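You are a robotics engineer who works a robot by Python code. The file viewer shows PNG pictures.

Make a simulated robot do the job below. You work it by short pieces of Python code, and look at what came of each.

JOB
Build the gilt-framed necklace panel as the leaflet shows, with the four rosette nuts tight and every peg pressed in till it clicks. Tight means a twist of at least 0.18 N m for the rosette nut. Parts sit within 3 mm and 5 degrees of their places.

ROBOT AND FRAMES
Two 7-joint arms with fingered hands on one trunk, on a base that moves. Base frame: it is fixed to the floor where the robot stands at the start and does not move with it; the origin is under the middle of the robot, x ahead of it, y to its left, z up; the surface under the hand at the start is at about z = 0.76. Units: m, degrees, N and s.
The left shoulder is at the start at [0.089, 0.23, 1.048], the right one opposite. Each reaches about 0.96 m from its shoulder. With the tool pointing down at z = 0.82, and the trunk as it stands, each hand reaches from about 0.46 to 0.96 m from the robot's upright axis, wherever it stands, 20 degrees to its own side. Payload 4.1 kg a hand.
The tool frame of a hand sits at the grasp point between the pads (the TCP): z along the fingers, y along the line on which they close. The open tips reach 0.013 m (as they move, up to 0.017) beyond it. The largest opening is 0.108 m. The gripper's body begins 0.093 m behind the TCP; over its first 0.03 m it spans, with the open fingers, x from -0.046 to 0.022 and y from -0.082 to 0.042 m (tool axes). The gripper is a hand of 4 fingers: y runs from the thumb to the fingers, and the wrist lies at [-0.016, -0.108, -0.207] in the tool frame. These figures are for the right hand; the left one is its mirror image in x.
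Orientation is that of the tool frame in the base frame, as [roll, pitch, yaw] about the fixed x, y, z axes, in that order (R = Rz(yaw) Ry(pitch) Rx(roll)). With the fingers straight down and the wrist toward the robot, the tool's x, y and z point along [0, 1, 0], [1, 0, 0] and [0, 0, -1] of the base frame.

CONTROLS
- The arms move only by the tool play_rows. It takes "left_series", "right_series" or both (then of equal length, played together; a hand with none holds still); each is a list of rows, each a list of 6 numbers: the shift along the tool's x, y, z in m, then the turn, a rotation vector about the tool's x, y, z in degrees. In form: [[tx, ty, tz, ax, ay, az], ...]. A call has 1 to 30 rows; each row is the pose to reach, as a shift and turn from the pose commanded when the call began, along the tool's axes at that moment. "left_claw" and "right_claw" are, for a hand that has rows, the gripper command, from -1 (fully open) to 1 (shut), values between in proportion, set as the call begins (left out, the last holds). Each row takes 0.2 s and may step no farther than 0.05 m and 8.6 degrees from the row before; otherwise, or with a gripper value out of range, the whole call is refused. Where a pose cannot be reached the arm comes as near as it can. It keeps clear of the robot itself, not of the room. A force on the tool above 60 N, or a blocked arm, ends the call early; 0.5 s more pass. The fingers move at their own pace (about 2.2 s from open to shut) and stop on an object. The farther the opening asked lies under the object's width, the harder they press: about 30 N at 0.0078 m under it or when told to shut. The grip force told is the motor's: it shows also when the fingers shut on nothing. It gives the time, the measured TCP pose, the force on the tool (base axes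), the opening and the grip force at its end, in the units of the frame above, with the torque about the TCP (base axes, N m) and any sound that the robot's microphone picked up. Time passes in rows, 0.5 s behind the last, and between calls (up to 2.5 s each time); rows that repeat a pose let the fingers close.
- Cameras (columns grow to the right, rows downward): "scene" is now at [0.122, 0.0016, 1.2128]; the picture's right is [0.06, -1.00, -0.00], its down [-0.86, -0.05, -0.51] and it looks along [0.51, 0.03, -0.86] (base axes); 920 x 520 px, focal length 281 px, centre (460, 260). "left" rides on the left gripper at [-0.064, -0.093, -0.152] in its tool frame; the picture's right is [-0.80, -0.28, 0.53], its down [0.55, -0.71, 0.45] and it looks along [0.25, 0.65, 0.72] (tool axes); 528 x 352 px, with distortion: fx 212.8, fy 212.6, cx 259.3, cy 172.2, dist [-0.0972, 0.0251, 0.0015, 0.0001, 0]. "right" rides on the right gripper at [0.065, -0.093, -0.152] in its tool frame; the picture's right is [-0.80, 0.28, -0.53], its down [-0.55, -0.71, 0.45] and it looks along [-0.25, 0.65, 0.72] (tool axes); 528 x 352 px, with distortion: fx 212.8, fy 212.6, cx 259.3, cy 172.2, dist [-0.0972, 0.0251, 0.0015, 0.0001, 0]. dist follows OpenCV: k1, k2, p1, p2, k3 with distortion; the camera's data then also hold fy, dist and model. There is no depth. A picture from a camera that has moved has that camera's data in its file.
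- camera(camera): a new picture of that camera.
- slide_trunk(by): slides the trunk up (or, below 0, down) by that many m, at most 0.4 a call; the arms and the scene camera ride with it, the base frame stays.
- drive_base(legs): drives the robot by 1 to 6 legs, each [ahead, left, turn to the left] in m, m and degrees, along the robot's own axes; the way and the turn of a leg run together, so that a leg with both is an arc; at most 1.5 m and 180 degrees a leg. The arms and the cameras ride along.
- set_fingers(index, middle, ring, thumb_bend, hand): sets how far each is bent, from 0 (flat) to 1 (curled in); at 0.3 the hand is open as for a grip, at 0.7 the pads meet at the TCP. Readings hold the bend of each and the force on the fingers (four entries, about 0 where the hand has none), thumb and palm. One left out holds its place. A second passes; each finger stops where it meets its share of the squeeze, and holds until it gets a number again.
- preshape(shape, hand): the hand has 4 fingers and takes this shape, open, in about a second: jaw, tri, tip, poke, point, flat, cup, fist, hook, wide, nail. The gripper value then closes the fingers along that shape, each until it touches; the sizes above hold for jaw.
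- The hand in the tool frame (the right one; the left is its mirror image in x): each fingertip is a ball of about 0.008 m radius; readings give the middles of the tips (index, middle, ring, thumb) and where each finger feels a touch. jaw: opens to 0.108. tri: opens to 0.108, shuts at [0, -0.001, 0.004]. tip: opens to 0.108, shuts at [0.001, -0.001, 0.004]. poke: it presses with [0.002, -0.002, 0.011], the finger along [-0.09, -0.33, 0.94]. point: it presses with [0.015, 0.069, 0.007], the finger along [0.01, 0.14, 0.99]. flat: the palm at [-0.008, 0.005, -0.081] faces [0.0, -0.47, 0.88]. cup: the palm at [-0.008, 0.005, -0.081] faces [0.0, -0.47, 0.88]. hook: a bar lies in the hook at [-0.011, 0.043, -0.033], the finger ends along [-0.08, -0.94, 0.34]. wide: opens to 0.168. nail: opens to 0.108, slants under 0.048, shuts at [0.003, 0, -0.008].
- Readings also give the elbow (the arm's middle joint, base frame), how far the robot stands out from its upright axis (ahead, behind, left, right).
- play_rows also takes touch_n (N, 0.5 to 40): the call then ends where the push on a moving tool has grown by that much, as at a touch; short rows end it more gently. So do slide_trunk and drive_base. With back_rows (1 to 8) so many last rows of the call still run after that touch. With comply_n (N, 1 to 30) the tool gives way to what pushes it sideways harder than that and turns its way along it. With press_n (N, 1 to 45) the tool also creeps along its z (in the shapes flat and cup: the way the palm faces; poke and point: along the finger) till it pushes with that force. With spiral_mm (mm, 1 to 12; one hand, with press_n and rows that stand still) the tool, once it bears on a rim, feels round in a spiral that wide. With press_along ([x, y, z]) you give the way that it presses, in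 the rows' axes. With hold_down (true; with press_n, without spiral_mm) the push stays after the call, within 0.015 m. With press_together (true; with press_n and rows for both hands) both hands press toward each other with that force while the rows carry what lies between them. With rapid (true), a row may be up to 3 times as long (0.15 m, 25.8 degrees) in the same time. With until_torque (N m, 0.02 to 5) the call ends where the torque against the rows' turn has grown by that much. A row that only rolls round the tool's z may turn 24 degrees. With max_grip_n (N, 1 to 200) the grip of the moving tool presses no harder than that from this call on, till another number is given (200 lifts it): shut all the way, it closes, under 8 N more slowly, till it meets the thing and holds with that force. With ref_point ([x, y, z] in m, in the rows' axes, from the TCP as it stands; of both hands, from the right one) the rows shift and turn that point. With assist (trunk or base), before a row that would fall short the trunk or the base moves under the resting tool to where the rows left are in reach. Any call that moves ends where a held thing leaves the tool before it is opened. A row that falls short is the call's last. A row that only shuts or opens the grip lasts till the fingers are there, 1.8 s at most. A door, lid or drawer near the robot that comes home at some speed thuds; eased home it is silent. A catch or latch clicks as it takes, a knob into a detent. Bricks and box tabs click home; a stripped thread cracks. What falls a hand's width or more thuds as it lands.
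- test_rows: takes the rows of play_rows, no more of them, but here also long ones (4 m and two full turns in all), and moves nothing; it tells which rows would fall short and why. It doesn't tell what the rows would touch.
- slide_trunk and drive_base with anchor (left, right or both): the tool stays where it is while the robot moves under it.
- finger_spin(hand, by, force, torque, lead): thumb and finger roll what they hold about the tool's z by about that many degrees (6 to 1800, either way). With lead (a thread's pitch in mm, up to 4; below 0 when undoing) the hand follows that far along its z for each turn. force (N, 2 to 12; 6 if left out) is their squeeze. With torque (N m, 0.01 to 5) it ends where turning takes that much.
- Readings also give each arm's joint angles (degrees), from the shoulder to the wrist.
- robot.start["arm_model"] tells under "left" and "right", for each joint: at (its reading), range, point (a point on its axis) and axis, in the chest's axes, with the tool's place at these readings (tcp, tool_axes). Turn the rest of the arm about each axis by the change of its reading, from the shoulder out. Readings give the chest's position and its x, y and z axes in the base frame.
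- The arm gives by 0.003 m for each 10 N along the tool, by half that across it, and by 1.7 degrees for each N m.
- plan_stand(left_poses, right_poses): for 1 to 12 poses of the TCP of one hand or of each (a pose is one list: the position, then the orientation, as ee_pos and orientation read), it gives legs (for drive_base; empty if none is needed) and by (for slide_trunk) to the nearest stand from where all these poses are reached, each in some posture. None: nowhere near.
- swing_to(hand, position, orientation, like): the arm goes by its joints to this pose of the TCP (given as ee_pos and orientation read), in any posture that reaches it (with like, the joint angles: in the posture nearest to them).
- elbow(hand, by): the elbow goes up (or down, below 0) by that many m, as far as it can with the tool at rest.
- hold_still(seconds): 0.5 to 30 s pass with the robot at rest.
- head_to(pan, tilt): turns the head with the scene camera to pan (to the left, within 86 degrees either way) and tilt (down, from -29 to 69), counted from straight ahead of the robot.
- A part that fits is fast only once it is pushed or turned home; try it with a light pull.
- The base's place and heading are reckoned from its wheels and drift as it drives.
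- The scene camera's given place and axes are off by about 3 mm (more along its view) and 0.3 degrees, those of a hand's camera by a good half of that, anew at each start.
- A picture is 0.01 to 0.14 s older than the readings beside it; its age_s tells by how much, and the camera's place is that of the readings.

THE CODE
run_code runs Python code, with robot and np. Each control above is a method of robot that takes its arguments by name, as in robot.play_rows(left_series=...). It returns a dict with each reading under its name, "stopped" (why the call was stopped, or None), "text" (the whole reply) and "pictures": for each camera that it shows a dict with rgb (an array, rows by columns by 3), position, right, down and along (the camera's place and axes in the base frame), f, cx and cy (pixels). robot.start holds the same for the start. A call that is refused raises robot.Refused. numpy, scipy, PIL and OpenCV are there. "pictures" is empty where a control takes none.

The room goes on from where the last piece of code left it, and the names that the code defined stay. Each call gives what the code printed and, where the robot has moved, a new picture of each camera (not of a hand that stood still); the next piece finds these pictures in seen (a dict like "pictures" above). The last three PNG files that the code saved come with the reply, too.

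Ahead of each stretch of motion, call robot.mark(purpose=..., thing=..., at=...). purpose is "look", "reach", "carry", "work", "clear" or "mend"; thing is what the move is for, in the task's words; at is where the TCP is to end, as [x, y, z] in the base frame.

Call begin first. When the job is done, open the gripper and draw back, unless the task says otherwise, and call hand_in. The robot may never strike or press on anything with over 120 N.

Request:
begin()

```text
The code runs in /workdir/runs/start0.
time_s: 0.0
left_ee_pos: [0.5473, -0.0435, 1.0903]
left_orientation: [-180.0, -0.1, 90.1]
left_contact_force: [-0.7, 0.4, -0.9]
left_wrist_torque: [0.0, 0.02, 0.02]
left_width: 0.1077
left_finger_force: 0.0
left_shape: jaw
left_bend: [0.3, 0.3, 0.3, 0.3]
left_finger forces: [0.1, 0.1, 0.0, 0.1, 0.0, 0.1]
left_fingertips: [[-0.0089, 0.0608, 0.0039], [0.0094, 0.0627, 0.0037], [0.0274, 0.0622, -0.0002], [0.0071, -0.0608, 0.002]]
left_joint angles: [116.5, 41.1, -68.3, 91.3, -94.9, 94.4, -104.6]
left_elbow: [0.4081, 0.3031, 1.2518]
right_ee_pos: [0.5118, -0.4273, 1.0127]
right_orientation: [-179.9, -0.1, 90.0]
right_contact_force: [0.5, -0.6, 0.0]
right_wrist_torque: [-0.02, 0.01, 0.04]
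right_width: 0.1078
right_finger_force: 0.1
right_shape: jaw
right_bend: [0.3, 0.3, 0.3, 0.3]
right_finger forces: [0.0, 0.1, 0.0, 0.1, 0.0, 0.1]
right_fingertips: [[0.0092, 0.0611, 0.0037], [-0.01, 0.062, 0.0042], [-0.0282, 0.0618, 0.0003], [-0.0065, -0.0614, 0.0013]]
right_joint angles: [29.6, 82.5, 9.6, 129.1, 82.1, -97.5, 45.3]
right_elbow: [0.1855, -0.6093, 1.0112]
trunk travel left (down, up): [-0.525, 0.415]
robot x, y, heading: [-0.0032, -0.0001, 0.2]
stands out: [0.629, 0.289, 0.365, 0.689]
chest position: [0.0044, -0.0016, 1.0188]
chest axes: [[1.0, 0.0, -0.0035], [0.0, 1.0, 0.0018], [0.0035, -0.0018, 1.0]]
head pan, tilt: [3.2, 58.9]
at 0 s; pictures: scene, right, left
```

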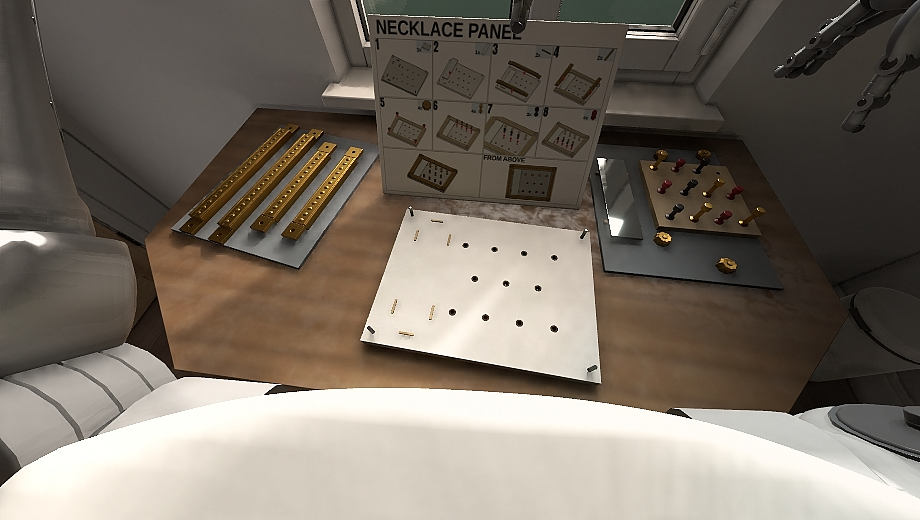

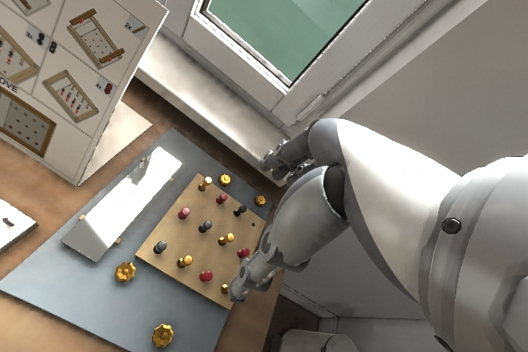

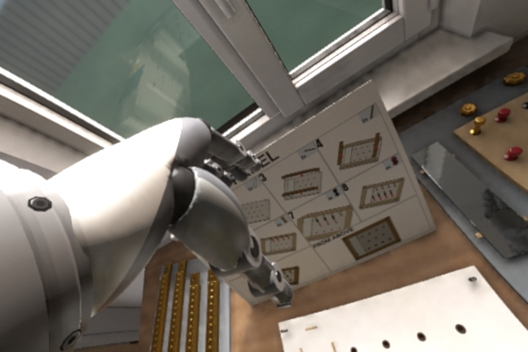

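```python
from PIL import Image
import cv2, os
print(os.getcwd())
print(robot.start.keys())
P=robot.start['pictures']
for k,v in P.items():
    print(k,{a:(b if a!='rgb' else b.shape) for a,b in v.items()})
def crop(img,x0,y0,x1,y1,s,name):
    c=img[y0:y1,x0:x1]
    c=cv2.resize(c,None,fx=s,fy=s,interpolation=cv2.INTER_CUBIC)
    Image.fromarray(c).save(name)
sc=P['scene']['rgb']
crop(sc,360,0,640,220,5,'a.png')
crop(sc,570,120,800,300,6,'b.png')
crop(sc,150,100,400,290,5,'c.png')
print(robot.start['arm_model'])
```

```text
/workdir/runs/start0
dict_keys(['stopped', 'text', 'time_s', 'left_ee_pos', 'left_orientation', 'left_contact_force', 'left_wrist_torque', 'left_width', 'left_finger_force', 'left_shape', 'left_bend', 'left_finger forces', 'left_fingertips', 'left_joint angles', 'left_elbow', 'right_ee_pos', 'right_orientation', 'right_contact_force', 'right_wrist_torque', 'right_width', 'right_finger_force', 'right_shape', 'right_bend', 'right_finger forces', 'right_fingertips', 'right_joint angles', 'right_elbow', 'trunk travel left (down, up)', 'robot x, y, heading', 'stands out', 'chest position', 'chest axes', 'head pan, tilt', 'pictures', 'arm_model'])
scene {'position': array([0.122 , 0.0016, 1.2128]), 'right': array([ 0.0557, -0.9984, -0.002 ]), 'down': array([-0.8569, -0.0468, -0.5133]), 'along': array([ 0.5124,  0.0303, -0.8582]), 'f': 281.2, 'cx': 460.0, 'cy': 260.0, 'age_s': 0.041, 'rgb': (520, 920, 3)}
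right {'position': array([ 0.4189, -0.3641,  1.1647]), 'right': array([ 0.284 , -0.7987,  0.5304]), 'down': array([-0.7057, -0.5486, -0.4482]), 'along': array([ 0.6491, -0.247 , -0.7195]), 'f': 212.8, 'cx': 259.3, 'cy': 172.2, 'fy': 212.6, 'dist': array([-0.0972,  0.0251,  0.0015,  0.0001,  0.    ]), 'model': 'radial', 'age_s': 0.036, 'rgb': (352, 528, 3)}
left {'position': array([ 0.4543, -0.108 ,  1.242 ]), 'right': array([-0.2841, -0.7967, -0.5335]), 'down': array([-0.7051,  0.5506, -0.4468]), 'along': array([ 0.6497,  0.2492, -0.7182]), 'f': 212.8, 'cx': 259.3, 'cy': 172.2, 'fy': 212.6, 'dist': array([-0.0972,  0.0251,  0.0015,  0.0001,  0.    ]), 'model': 'radial', 'age_s': 0.03, 'rgb': (352, 528, 3)}
{'left': {'at': [116.55, 41.13, -68.34, 91.26, -94.92, 94.4, -104.63], 'range': [[-66.0, 170.0], [-23.0, 147.0], [-147.0, 147.0], [2.0, 144.0], [-164.0, 164.0], [-115.0, 115.0], [-172.0, 172.0]], 'point': [[0.0664, 0.1675, 0.0002], [0.0858, 0.2318, 0.0302], [0.1795, 0.2626, 0.0891], [0.4035, 0.3042, 0.2337], [0.4456, 0.2101, 0.2729], [0.4299, -0.0229, 0.2832], [0.4633, -0.023, 0.2395]], 'axis': [[0.001, -0.9559, -0.2938], [-0.45, -0.2628, 0.8535], [-0.8158, -0.2679, -0.5126], [0.5523, -0.0978, -0.8279], [-0.1536, 0.9642, -0.2164], [0.769, 0.2541, 0.5865], [-0.6069, 0.0021, 0.7948]], 'slides': [False, False, False, False, False, False, False], 'tcp': [0.5395, -0.0396, 0.077], 'tool_axes': [[0.0, 1.0, -0.0027], [1.0, 0.0, 0.0063], [0.0063, -0.0027, -1.0]]}, 'right': {'at': [29.56, 82.47, 9.58, 129.1, 82.06, -97.47, 45.3], 'range': [[-66.0, 170.0], [-23.0, 147.0], [-147.0, 147.0], [2.0, 144.0], [-164.0, 164.0], [-115.0, 115.0], [-172.0, 172.0]], 'point': [[0.0664, -0.1638, 0.0008], [0.0771, -0.2366, 0.0037], [0.1008, -0.3486, -0.0051], [0.1808, -0.6063, -0.0063], [0.2517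, -0.5533, 0.0595], [0.3954, -0.4406, 0.2054], [0.4287, -0.4407, 0.1616]], 'axis': [[-0.001, -0.9548, 0.2972], [-0.8682, -0.1466, -0.4741], [0.2066, -0.9754, -0.0766], [-0.5894, -0.1865, 0.786], [0.4758, 0.7061, 0.5244], [0.5651, -0.7023, 0.4329], [0.6064, -0.0022, -0.7952]], 'slides': [False, False, False, False, False, False, False], 'tcp': [0.5048, -0.4249, -0.001], 'tool_axes': [[0.0001, 1.0, -0.0027], [1.0, -0.0001, 0.0058], [0.0058, -0.0027, -1.0]]}}
at 0 s; pictures: a.png, b.png, c.png
```

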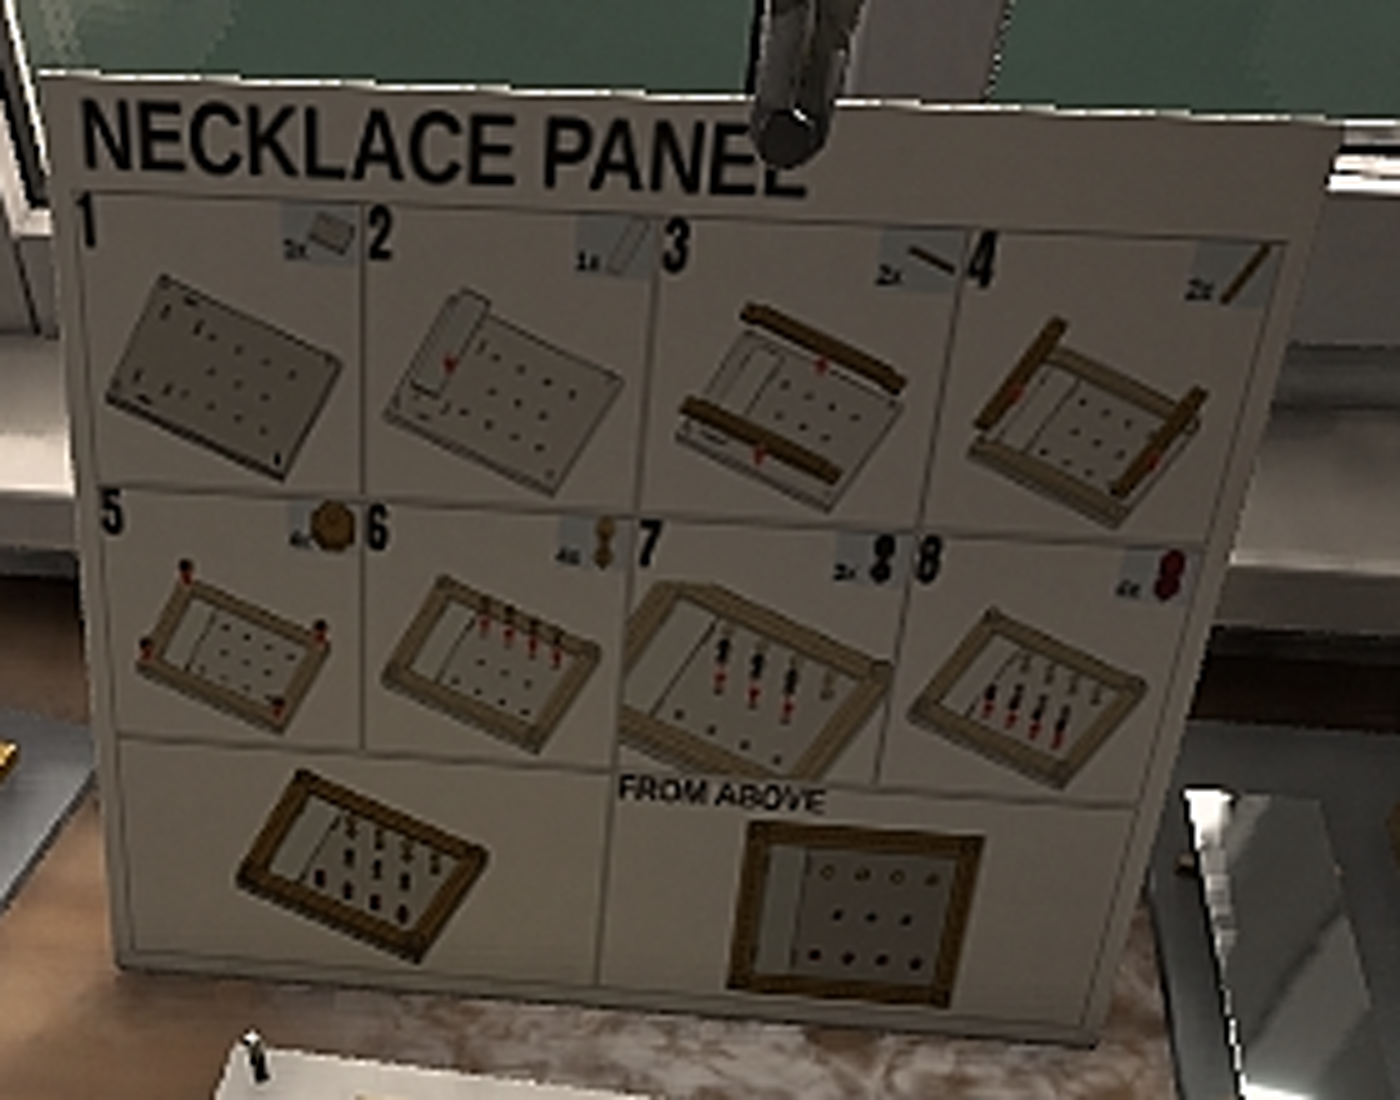

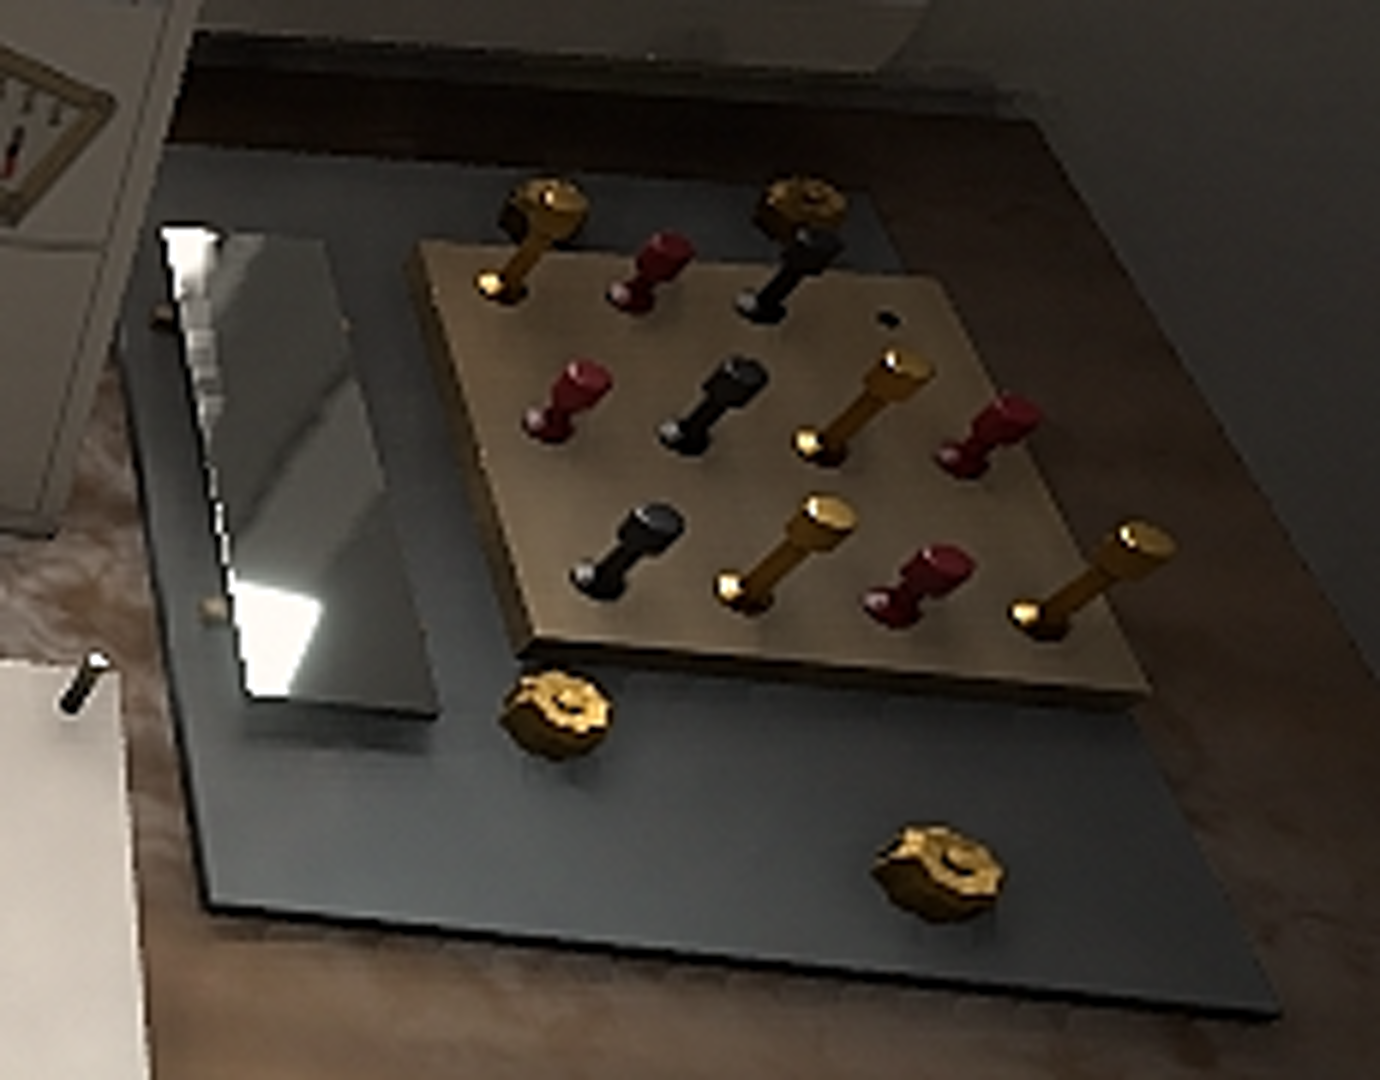

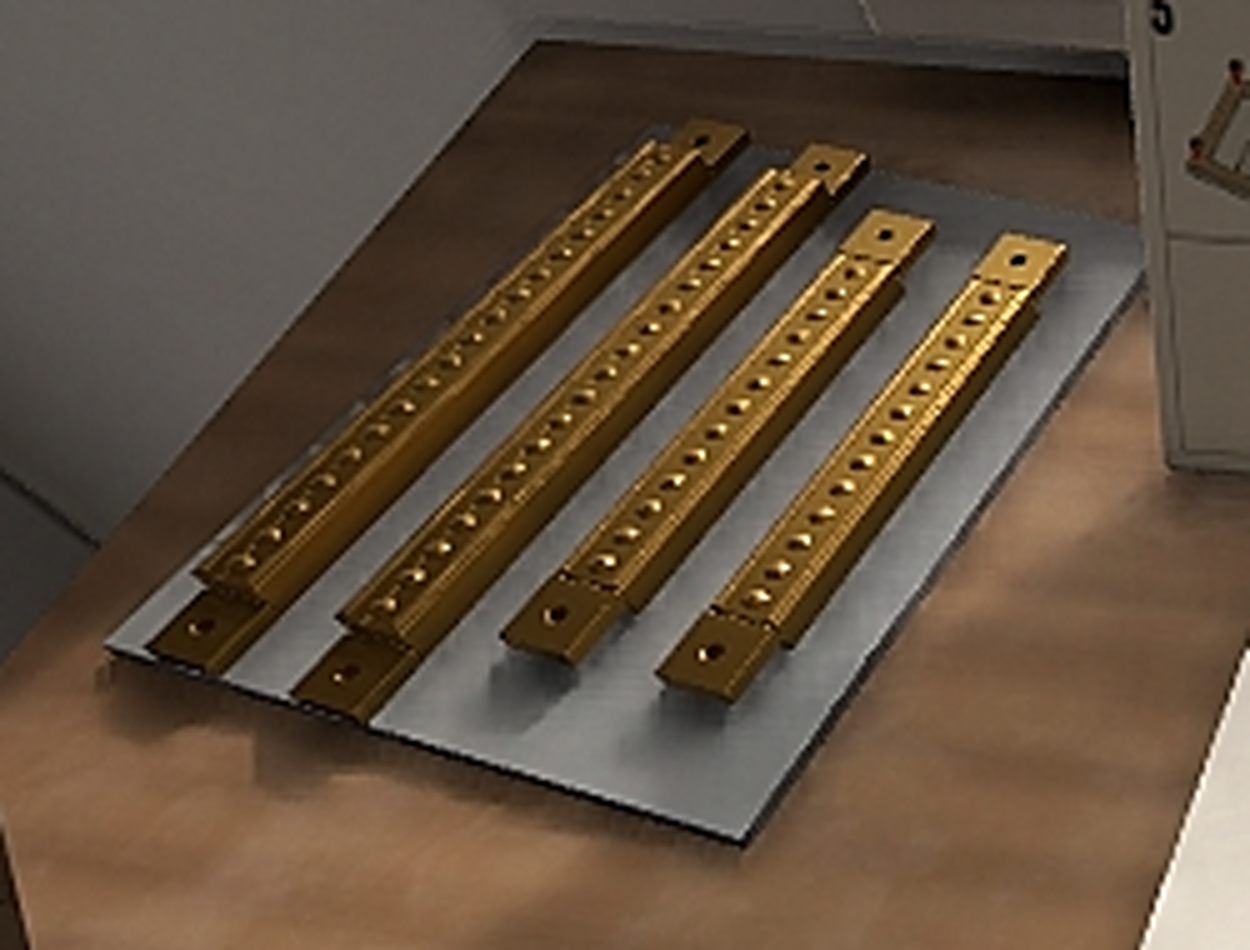

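```python
def avg(cam,n=6):
    ims=[];
    for i in range(n):
        r=robot.camera(camera=cam)
        p=r['pictures'][cam]; ims.append(p['rgb'].astype(np.float32))
    q=dict(p); q['rgb']=np.clip(np.mean(ims,0)+.5,0,255).astype(np.uint8)
    q['std']=np.std(ims,0).mean()
    return q
S0=avg('scene'); print(S0['std'], S0['position'])
def crop(img,x0,y0,x1,y1,s,name,gain=1.0,gamma=1.0):
    c=img[y0:y1,x0:x1].astype(np.float32)
    c=np.clip(255*(np.clip(c*gain,0,255)/255)**gamma,0,255).astype(np.uint8)
    c=cv2.resize(c,None,fx=s,fy=s,interpolation=cv2.INTER_LANCZOS4)
    Image.fromarray(c).save(name)
sc=S0['rgb']
crop(sc,370,35,500,155,10,'a.png',2.0)
crop(sc,480,35,620,205,8,'b.png',2.0)
crop(sc,345,190,620,395,5,'c.png')
```

```text
0.65191835 [0.122  0.0016 1.2128]
at 0 s; pictures: a.png, b.png, c.png
```

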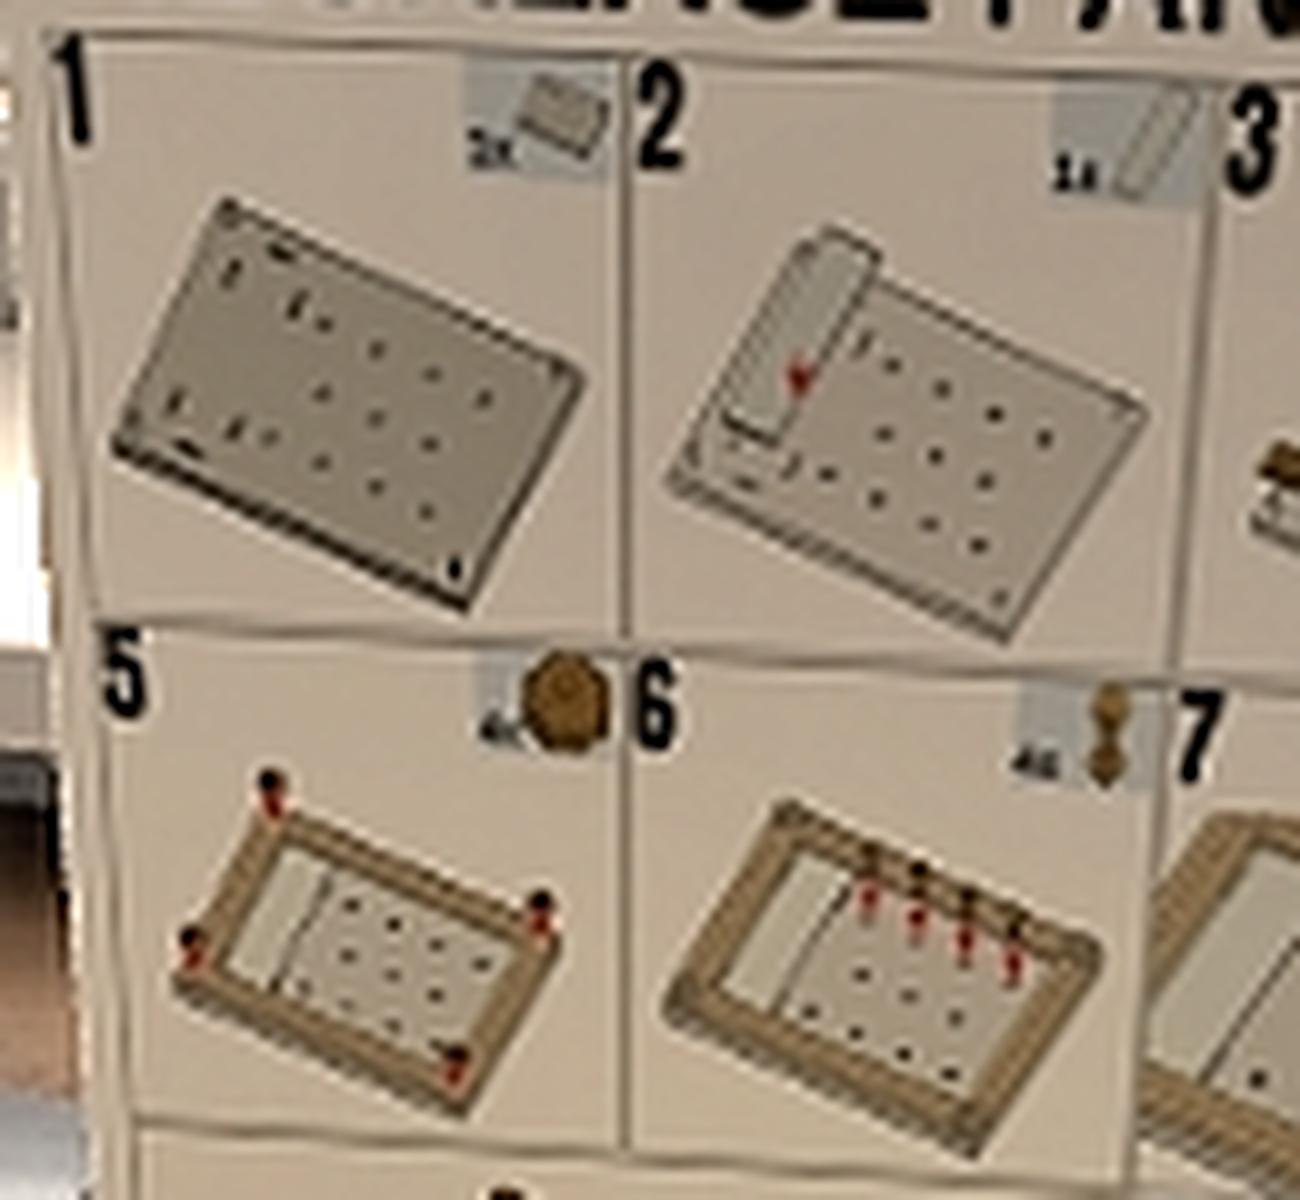

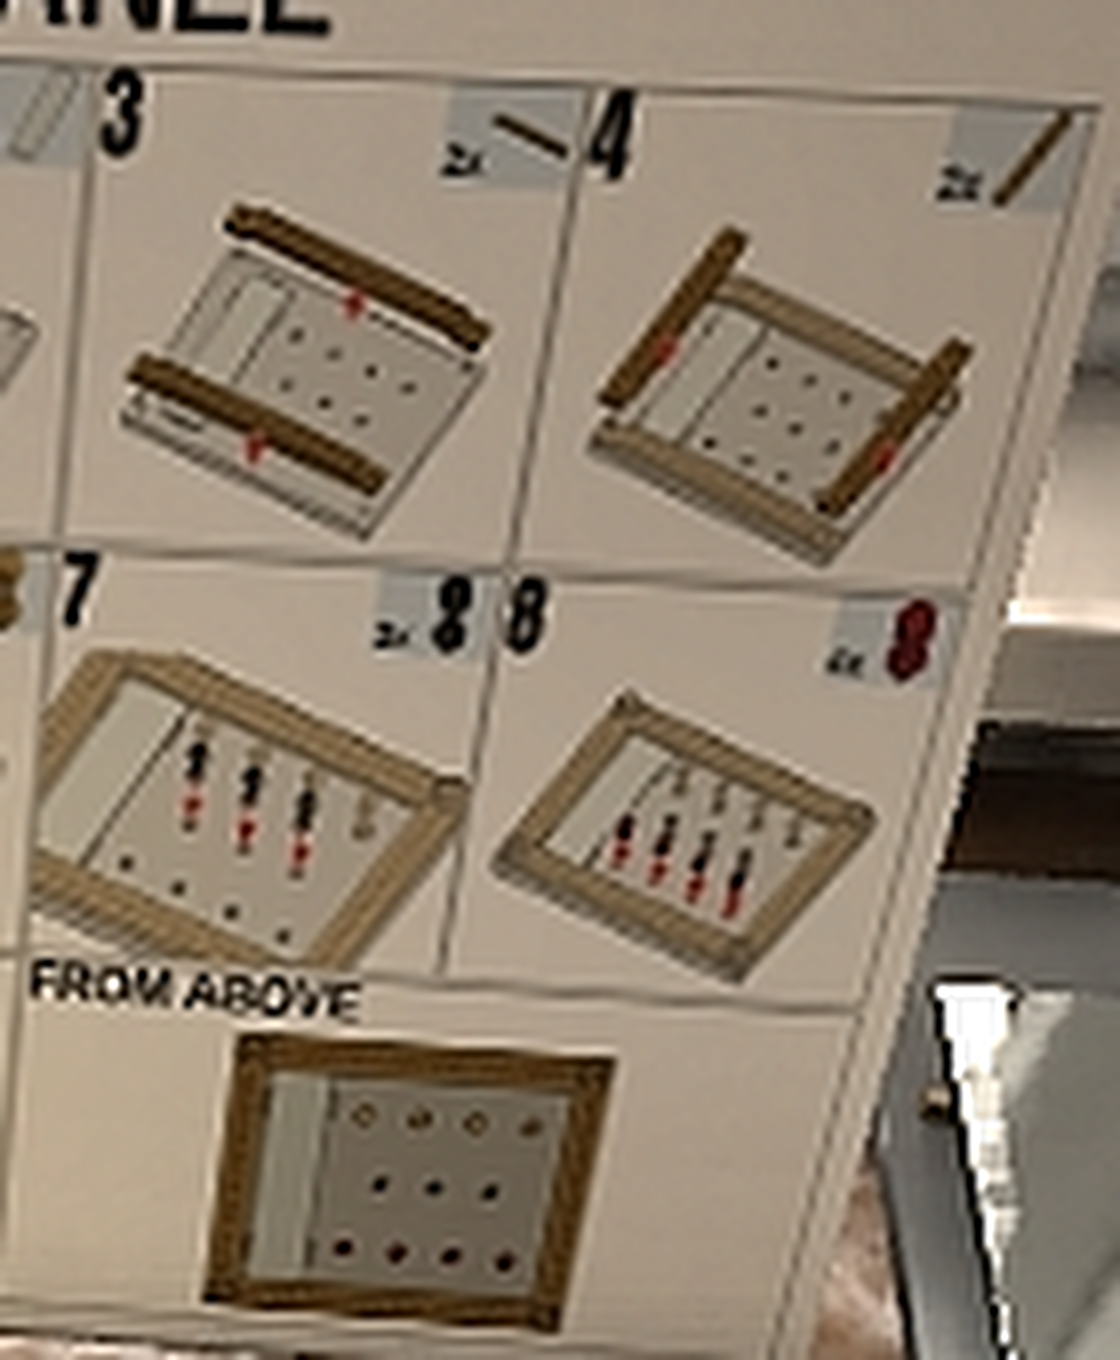

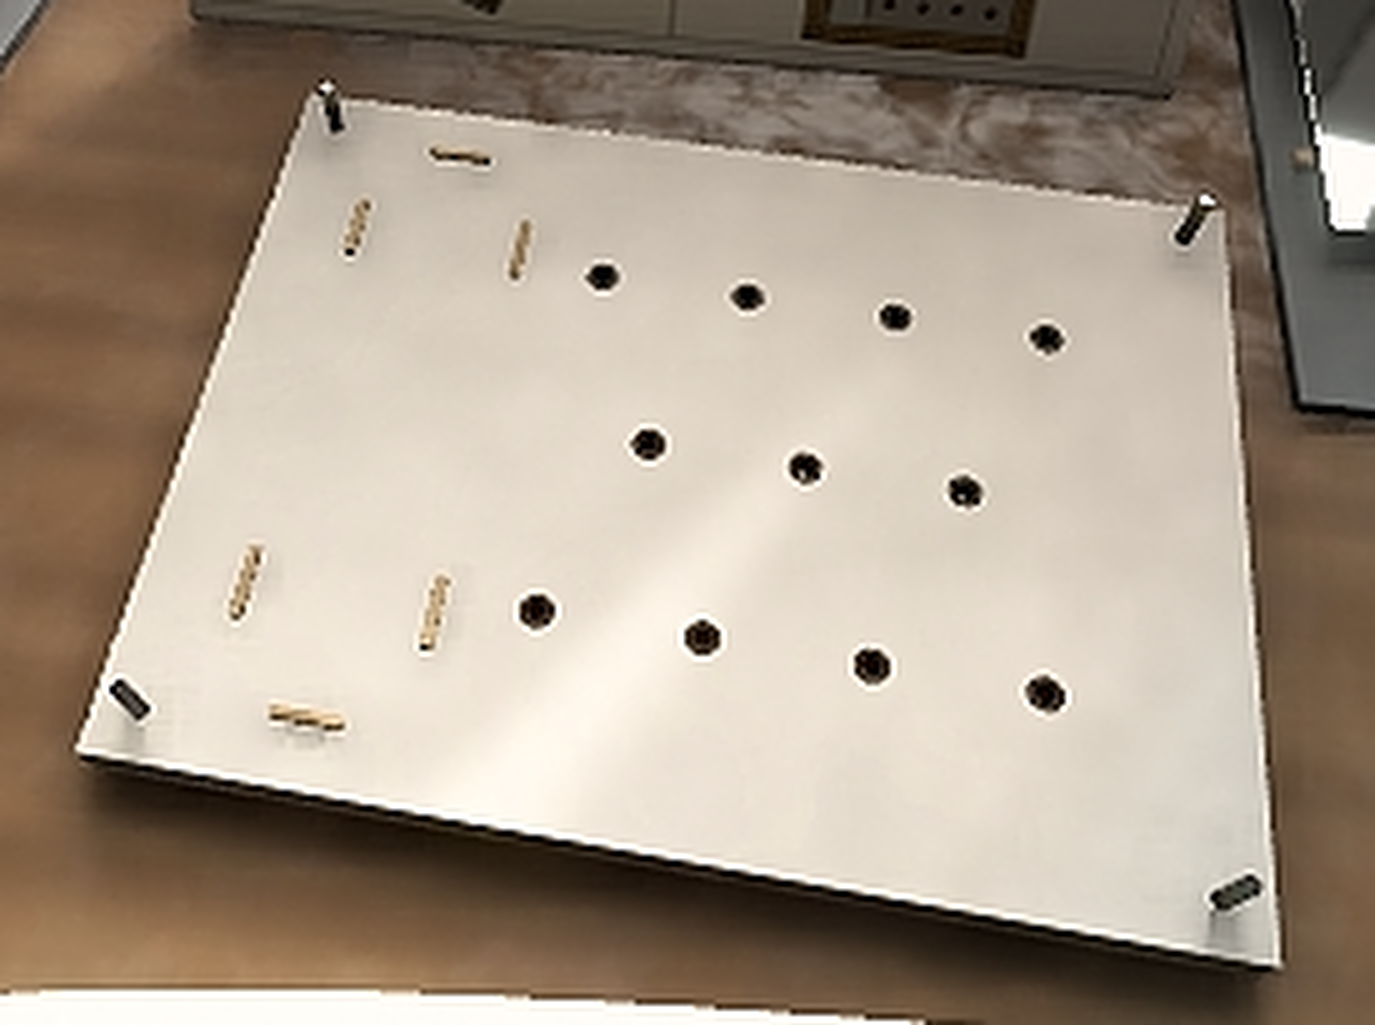

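```python
L0=avg('left'); R0=avg('right')
crop(L0['rgb'],260,240,528,352,5,'a.png')
crop(R0['rgb'],0,120,290,352,5,'b.png')
crop(L0['rgb'],130,240,260,352,8,'c.png')
from scipy.spatial.transform import Rotation as Rot
from scipy.optimize import least_squares
def ray(p,u,v):
    fx=p['f']; fy=p.get('fy',fx)
    if 'dist' in p:
        K=np.array([[fx,0,p['cx']],[0,fy,p['cy']],[0,0,1.]])
        xy=cv2.undistortPointsIter(np.array([[[u,v]]],float),K,np.array(p['dist'],float),None,None,(3,100,1e-10))[0,0]
    else: xy=[(u-p['cx'])/fx,(v-p['cy'])/fy]
    d=xy[0]*p['right']+xy[1]*p['down']+p['along']
    return d/np.linalg.norm(d)
def onz(p,u,v,z):
    d=ray(p,u,v); return p['position']+d*(z-p['position'][2])/d[2]
def proj(p,X):
    X=np.asarray(X,float); d=X-p['position']
    x=d@p['right']/(d@p['along']); y=d@p['down']/(d@p['along'])
    fx=p['f']; fy=p.get('fy',fx)
    if 'dist' in p:
        k1,k2,p1,p2,k3=p['dist']; r2=x*x+y*y; s=1+k1*r2+k2*r2*r2+k3*r2**3
        x,y=x*s+2*p1*x*y+p2*(r2+2*x*x), y*s+p1*(r2+2*y*y)+2*p2*x*y
    return np.stack([fx*x+p['cx'],fy*y+p['cy']],-1)
def tri(obs):
    A=np.zeros((3,3));b=np.zeros(3)
    for p,u,v in obs:
        d=ray(p,u,v);M=np.eye(3)-np.outer(d,d);A+=M;b+=M@p['position']
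    X=np.linalg.solve(A,b)
    return X,[np.round(proj(p,X)-[u,v],1) for p,u,v in obs]
np.set_printoptions(precision=4,suppress=True,linewidth=160)
```

```text
at 0 s; pictures: a.png, b.png, c.png
```

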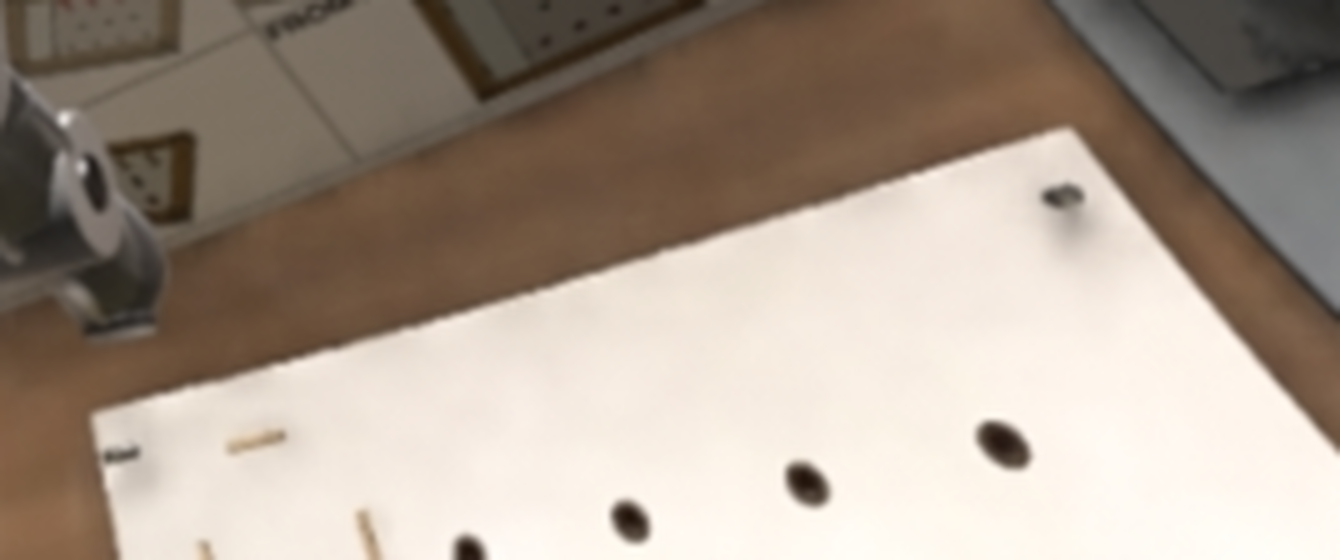

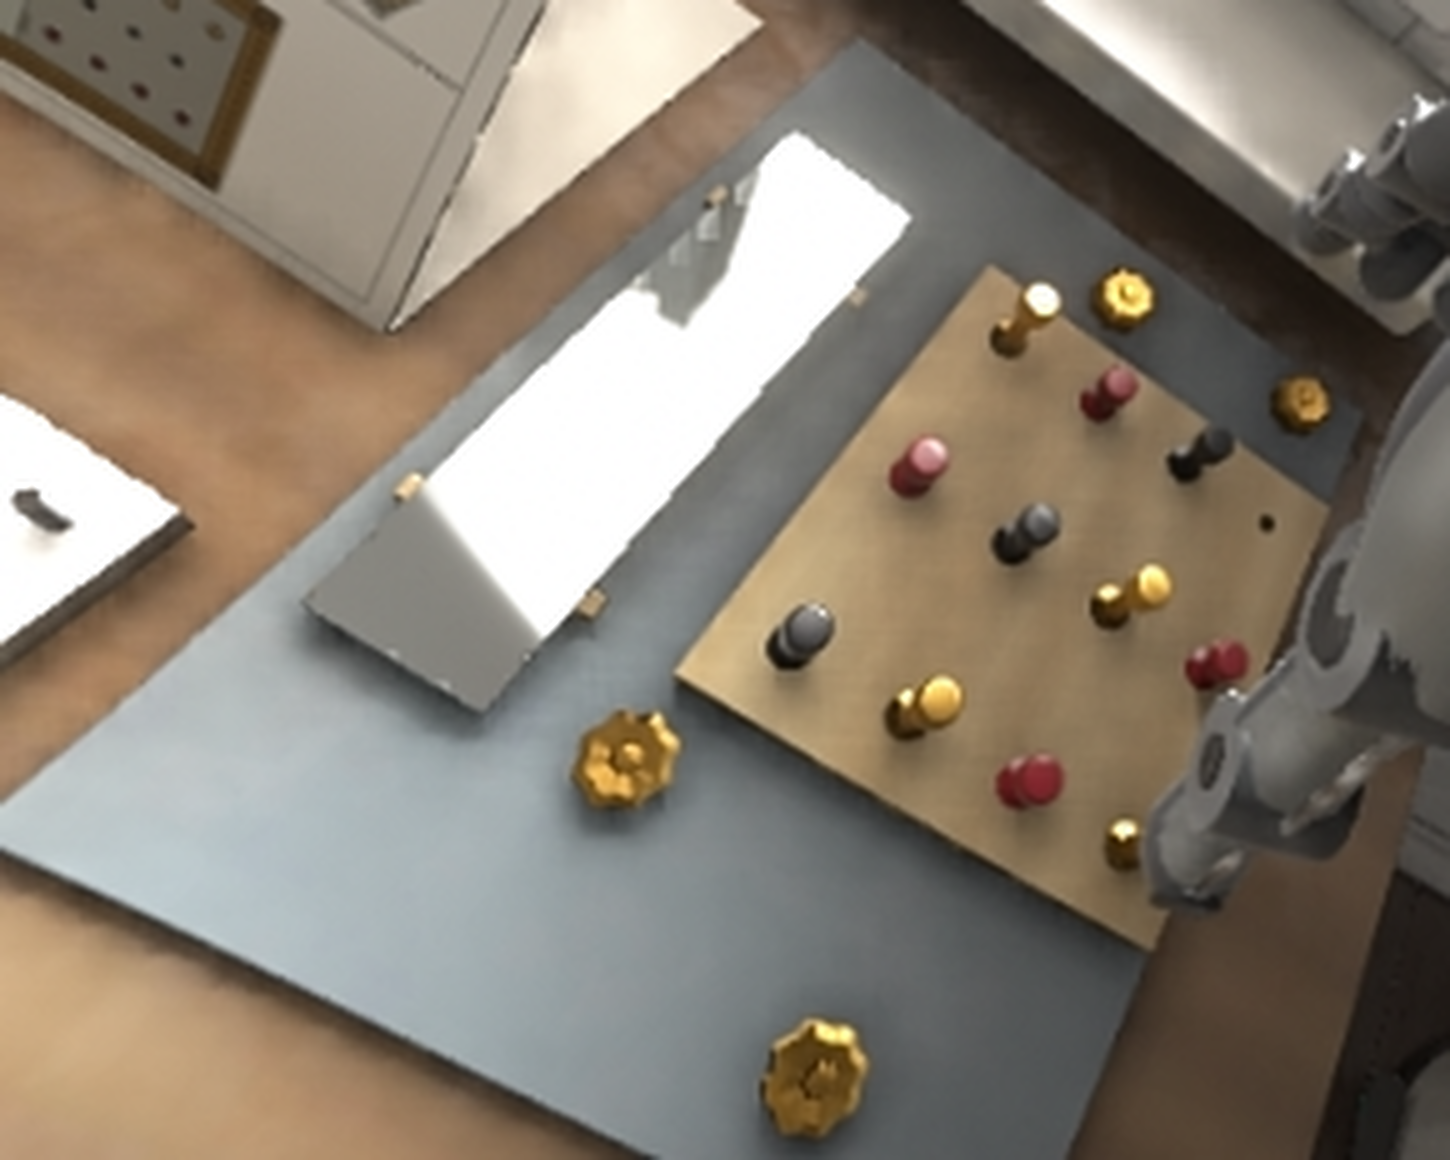

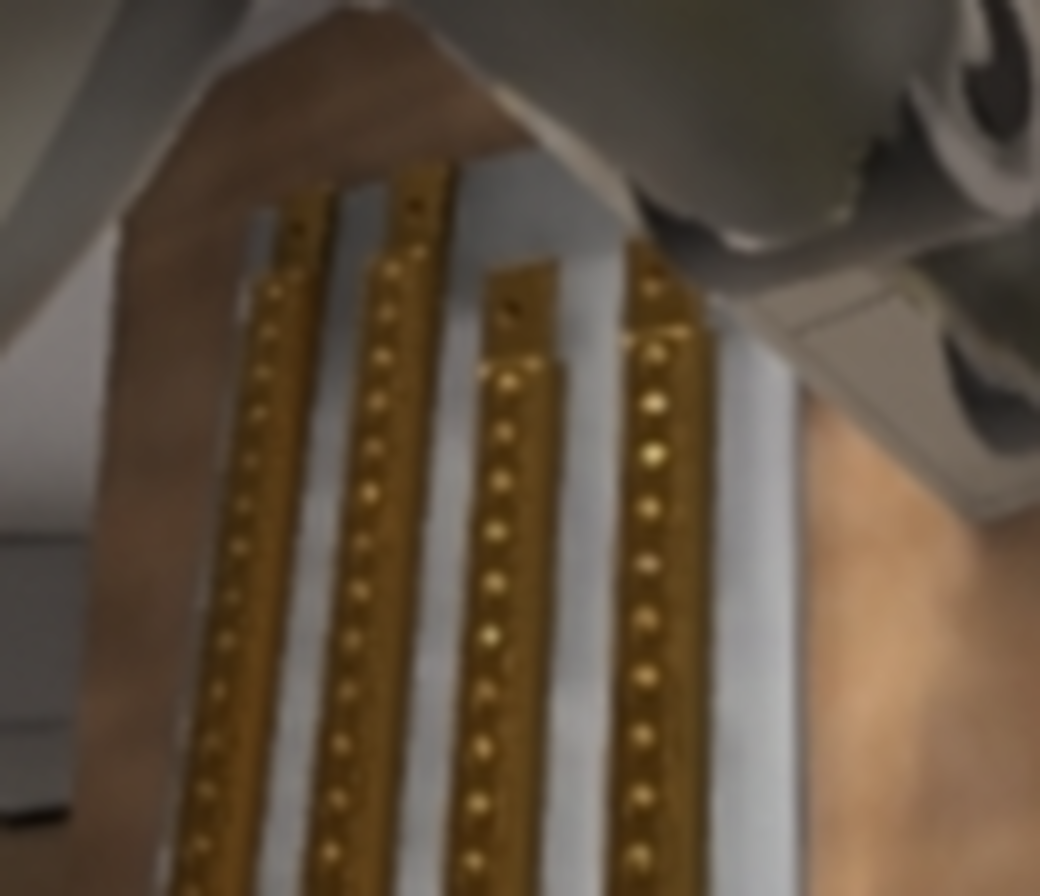

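```python
def U(x0,y0,s): return lambda X,Y:((X+.5)/s-.5+x0,(Y+.5)/s-.5+y0)
sP=U(345,190,5); sR=U(570,120,6); sL=U(150,100,5)
lP=U(260,240,5); rR=U(0,120,5); lL=U(130,240,8)
def T(name,*obs):
    X,e=tri([(p,*uv) for p,uv in obs]); print(name,X,e); return X
T('h1',(S0,sP(603,276)),(L0,lP(469,553)))
T('h2',(S0,sP(747,296)),(L0,lP(630,521)))
T('h3',(S0,sP(895,317)),(L0,lP(807,484)))
T('h4',(S0,sP(1046,338)),(L0,lP(1003,445)))
T('cornerFR',(S0,sP(1222,212)),(L0,lP(1070,128)),(R0,rR(180,511)))
T('cornerFL',(S0,sP(310,97)),(L0,lP(92,413)))
T('studFRtop',(S0,sP(1206,203)),(R0,rR(24,499)))
T('studFRbot',(S0,sP(1185,238)),(R0,rR(60,523)))
T('mirNL',(S0,sR(246,695)),(R0,rR(305,602)))
T('mirNR',(S0,sR(437,709)),(R0,rR(482,711)))
T('mirFL',(S0,sR(162,229)),(R0,rR(795,131)))
T('mirFR',(S0,sR(325,239)),(R0,rR(911,215)))
T('nut1',(S0,sR(565,697)),(R0,rR(627,755)))
T('nut2',(S0,sR(952,857)),(R0,rR(820,1078)))
T('nut4',(S0,sR(808,198)),(R0,rR(1305,398)))
T('emptyhole',(S0,sR(888,319)),(R0,rR(1267,522)))
T('trayNL',(S0,sR(208,903)),(R0,rR(-15,838)))
T('blockNL',(S0,sR(532,637)),(R0,rR(677,673)))
T('blockNR',(S0,sR(1150,690)),(R0,rR(1150,948)))
T('blockFL',(S0,sR(420,241)),(R0,rR(992,265)))
for n,a,b in [('g00',(562,198),(1041,300)),('r01',(670,247),(1121,382)),('k02',(816,245),(1217,442)),('r10',(588,376),(930,454)),('k11',(742,372),(1041,521)),('g12',(907,364),(1152,584)),('r13',(1016,409),(1232,660)),('k20',(657,519),(812,625)),('g21',(830,512),(941,698)),('r22',(947,560),(1042,779))]:
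    T(n,(S0,sR(*a)),(R0,rR(*b)))
T('L1far',(S0,sL(701,141)),(L0,lL(298,229)))
T('L2far',(S0,sL(822,167)),(L0,lL(415,206)))
T('S1far',(S0,sL(885,235)),(L0,lL(513,308)))
```

```text
h1 [0.4135 0.0116 0.7822] [array([-1.3, -0.6]), array([ 1.7, -0. ])]
h2 [ 0.4067 -0.0415  0.783 ] [array([-1.3, -0.5]), array([1.7, 0. ])]
h3 [ 0.4001 -0.0949  0.7833] [array([-1.3, -0.4]), array([1.8, 0. ])]
h4 [ 0.3936 -0.1478  0.784 ] [array([-1.4, -0.4]), array([2.2, 0.1])]
cornerFR [ 0.4555 -0.222   0.7809] [array([-1.4, -0.2]), array([ 1.2, -1.4]), array([-1.4,  0.9])]
cornerFL [0.4973 0.1344 0.7786] [array([-1.4, -0.9]), array([ 1.5, -0.1])]
studFRtop [ 0.4419 -0.2062  0.805 ] [array([-0.5, -0.7]), array([-0.1,  1.3])]
studFRbot [ 0.442  -0.2067  0.7832] [array([-0.5, -0.7]), array([-0.1,  1.2])]
mirNL [ 0.4504 -0.2633  0.7807] [array([-0.4, -0.4]), array([-0. ,  0.8])]
mirNR [ 0.4459 -0.3193  0.7838] [array([-0.5, -0.4]), array([0. , 0.8])]
mirFL [ 0.6672 -0.2777  0.7833] [array([-0.2, -0.5]), array([-0. ,  0.6])]
mirFR [ 0.66   -0.3343  0.7877] [array([-0.4, -0.7]), array([-0. ,  0.9])]
nut1 [ 0.452  -0.3595  0.7847] [array([-0.5, -0.4]), array([0.1, 0.8])]
nut2 [ 0.3992 -0.4535  0.7851] [array([-1.1, -0.5]), array([0.2, 1.3])]
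nut4 [ 0.6902 -0.5208  0.7892] [array([-0.4, -0.4]), array([0. , 0.5])]
emptyhole [ 0.6256 -0.5241  0.7887] [array([-0.7, -0.5]), array([0.1, 0.8])]
trayNL [ 0.3824 -0.2444  0.7658] [array([-0.3, -0.2]), array([-0.1,  0.5])]
blockNL [ 0.4777 -0.3586  0.7821] [array([-0.6, -0.5]), array([0.1, 0.9])]
blockNR [ 0.4636 -0.5378  0.7868] [array([-1.8, -0.8]), array([0.5, 1.7])]
blockFL [ 0.6631 -0.3717  0.7851] [array([-0.3, -0.5]), array([-0. ,  0.6])]
g00 [ 0.6373 -0.3925  0.8245] [array([-0.1, -0.1]), array([0. , 0.1])]
r01 [ 0.6336 -0.437   0.8096] [array([-0.4, -0.5]), array([0. , 0.6])]
k02 [ 0.6296 -0.4809  0.8159] [array([-0.5, -0.5]), array([0.1, 0.7])]
r10 [ 0.5693 -0.389   0.8082] [array([-0.6, -0.6]), array([0.1, 1. ])]
k11 [ 0.5655 -0.4327  0.8157] [array([-0.6, -0.6]), array([0.1, 0.9])]
g12 [ 0.5612 -0.4757  0.8255] [array([-0.8, -0.7]), array([0.2, 1.1])]
r13 [ 0.5571 -0.5195  0.8118] [array([-0.8, -0.5]), array([0.2, 0.8])]
k20 [ 0.501  -0.3847  0.8138] [array([-0.7, -0.6]), array([0.1, 1.1])]
g21 [ 0.4973 -0.4283  0.8236] [array([-0.9, -0.6]), array([0.2, 1.2])]
r22 [ 0.4926 -0.4719  0.8095] [array([-1. , -0.6]), array([0.3, 1.2])]
L1far [0.7581 0.4773 0.7724] [array([-1.5, -1.4]), array([1.3, 0. ])]
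L2far [0.7384 0.407  0.7733] [array([-1.3, -1.2]), array([1.2, 0. ])]
S1far [0.6763 0.3518 0.7821] [array([-1.2, -1. ]), array([ 1.1, -0. ])]
at 0 s; pictures: none, as the robot has not moved
```

```python
z=0.780
pts={'cFL':(310,97),'cFR':(1222,212),'cNR':(1280,962),'cNL':(78,746),
'sFL':(337,127),'sFR':(1185,238),'sNR':(1219,901),'sNL':(141,712),
'h1':(603,276),'h2':(747,296),'h3':(895,317),'h4':(1046,338),'m1':(648,444),'m2':(805,467),'m3':(965,491),'n1':(537,611),'n2':(702,637),'n3':(872,665),'n4':(1045,693),
'stF':(460,156),'stN':(307,717),'stLF':(358,227),'stRF':(520,249),'stLN':(247,582),'stRN':(435,612)}
W={k:onz(S0,*sP(*v),z) for k,v in pts.items()}
c=np.mean([W[k] for k in ['sFL','sFR','sNR','sNL']],0)
ex=(W['sFR']-W['sFL']+W['sNR']-W['sNL']); ex/=np.linalg.norm(ex); ey=np.cross([0,0,1],ex)
print(c,np.degrees(np.arctan2(ey[1],ey[0])))
for k,v in W.items(): print(k,v,np.round([(v-c)@ex*1000,(v-c)@ey*1000],1))
for n,a,b,zz in [('L1',(201,626),(701,141),.773),('L2',(346,673),(822,167),.773),('S1',(554,614),(885,235),.782),('S2',(711,652),(1017,260),.782)]:
    A=onz(S0,*sL(*a),zz);B=onz(S0,*sL(*b),zz); d=B-A
    print(n,A,B,(A+B)/2,np.linalg.norm(d),np.degrees(np.arctan2(d[1],d[0])))
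for uv in [(176,370),(258,108),(745,138),(146,240),(842,310),(792,412)]: print(uv,onz(S0,*uv,0.76))
for uv in [(384,193),(580,208)]: print('leaflet foot',onz(S0,*uv,0.76))
T('leafletTR',(S0,(628,25)),(L0,(370,78)),(R0,(168,9)))
crop(sc,160,185,330,275,8,'a.png',1.6)
crop(sc,250,115,380,185,10,'b.png',1.6)
```

```text
[ 0.3424 -0.0314  0.78  ] -6.4712711446034605
cFL [0.494  0.1309 0.78  ] [-178.3  132.3]
cFR [ 0.4559 -0.225   0.78  ] [179.5 134.5]
cNR [ 0.1894 -0.1941  0.78  ] [ 178.9 -133.7]
cNL [0.2311 0.1622 0.78  ] [-179.9 -132.4]
sFL [0.4791 0.1178 0.78  ] [-163.7  119. ]
sFR [ 0.4428 -0.2089  0.78  ] [165.  119.8]
sNR [ 0.205  -0.1797  0.78  ] [ 162.8 -119.8]
sNL [0.2427 0.1451 0.78  ] [-164.2 -119. ]
h1 [0.4137 0.0091 0.78  ] [-48.3  66.3]
h2 [ 0.4077 -0.0441  0.78  ] [ 5.2 66.4]
h3 [ 0.4015 -0.0978  0.78  ] [59.3 66.2]
h4 [ 0.3955 -0.1516  0.78  ] [113.4  66.3]
m1 [ 0.3448 -0.0096  0.78  ] [-21.9  -0.1]
m2 [ 0.3389 -0.0635  0.78  ] [32.2  0.2]
m3 [ 0.3328 -0.1173  0.78  ] [86.4  0.2]
n1 [0.2823 0.0244 0.78  ] [-48.7 -66. ]
n2 [ 0.2765 -0.029   0.78  ] [  5.  -65.7]
n3 [ 0.2703 -0.0827  0.78  ] [ 59.1 -65.9]
n4 [ 0.2642 -0.1363  0.78  ] [113.  -65.9]
stF [0.4672 0.0676 0.78  ] [-112.5  112.8]
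stN [0.2439 0.0933 0.78  ] [-112.8 -111.9]
stLF [0.431  0.1028 0.78  ] [-143.4   72.9]
stRF [0.4242 0.0407 0.78  ] [-80.9  73.1]
stLN [0.2871 0.1197 0.78  ] [-143.9  -72. ]
stRN [0.2802 0.0572 0.78  ] [-81.1 -71.8]
L1 [0.4364 0.5544 0.773 ] [0.7517 0.4706 0.773 ] [0.594  0.5125 0.773 ] 0.32628076094448816 -14.874114254474543
L2 [0.4172 0.4857 0.773 ] [0.7342 0.4023 0.773 ] [0.5757 0.444  0.773 ] 0.32781292024720005 -14.7358422229597
S1 [0.4431 0.4089 0.782 ] [0.6729 0.348  0.782 ] [0.558  0.3785 0.782 ] 0.23776262686232263 -14.86054998487331
S2 [0.4284 0.3412 0.782 ] [0.6586 0.2813 0.782 ] [0.5435 0.3113 0.782 ] 0.23790490973333445 -14.59086598789862
(176, 370) [0.1738 0.4387 0.76  ]
(258, 108) [0.8533 0.6056 0.76  ]
(745, 138) [ 0.7901 -0.6811  0.76  ]
(146, 240) [0.4044 0.6362 0.76  ]
(842, 310) [ 0.3292 -0.6329  0.76  ]
(792, 412) [ 0.1677 -0.4654  0.76  ]
leaflet foot [0.554  0.1933 0.76  ]
leaflet foot [ 0.5336 -0.2278  0.76  ]
leafletTR [ 0.6778 -0.229   1.0241] [array([-0.8, -0.7]), array([ 0.9, -0.5]), array([-0.2,  0.8])]
at 0 s; pictures: a.png, b.png
```

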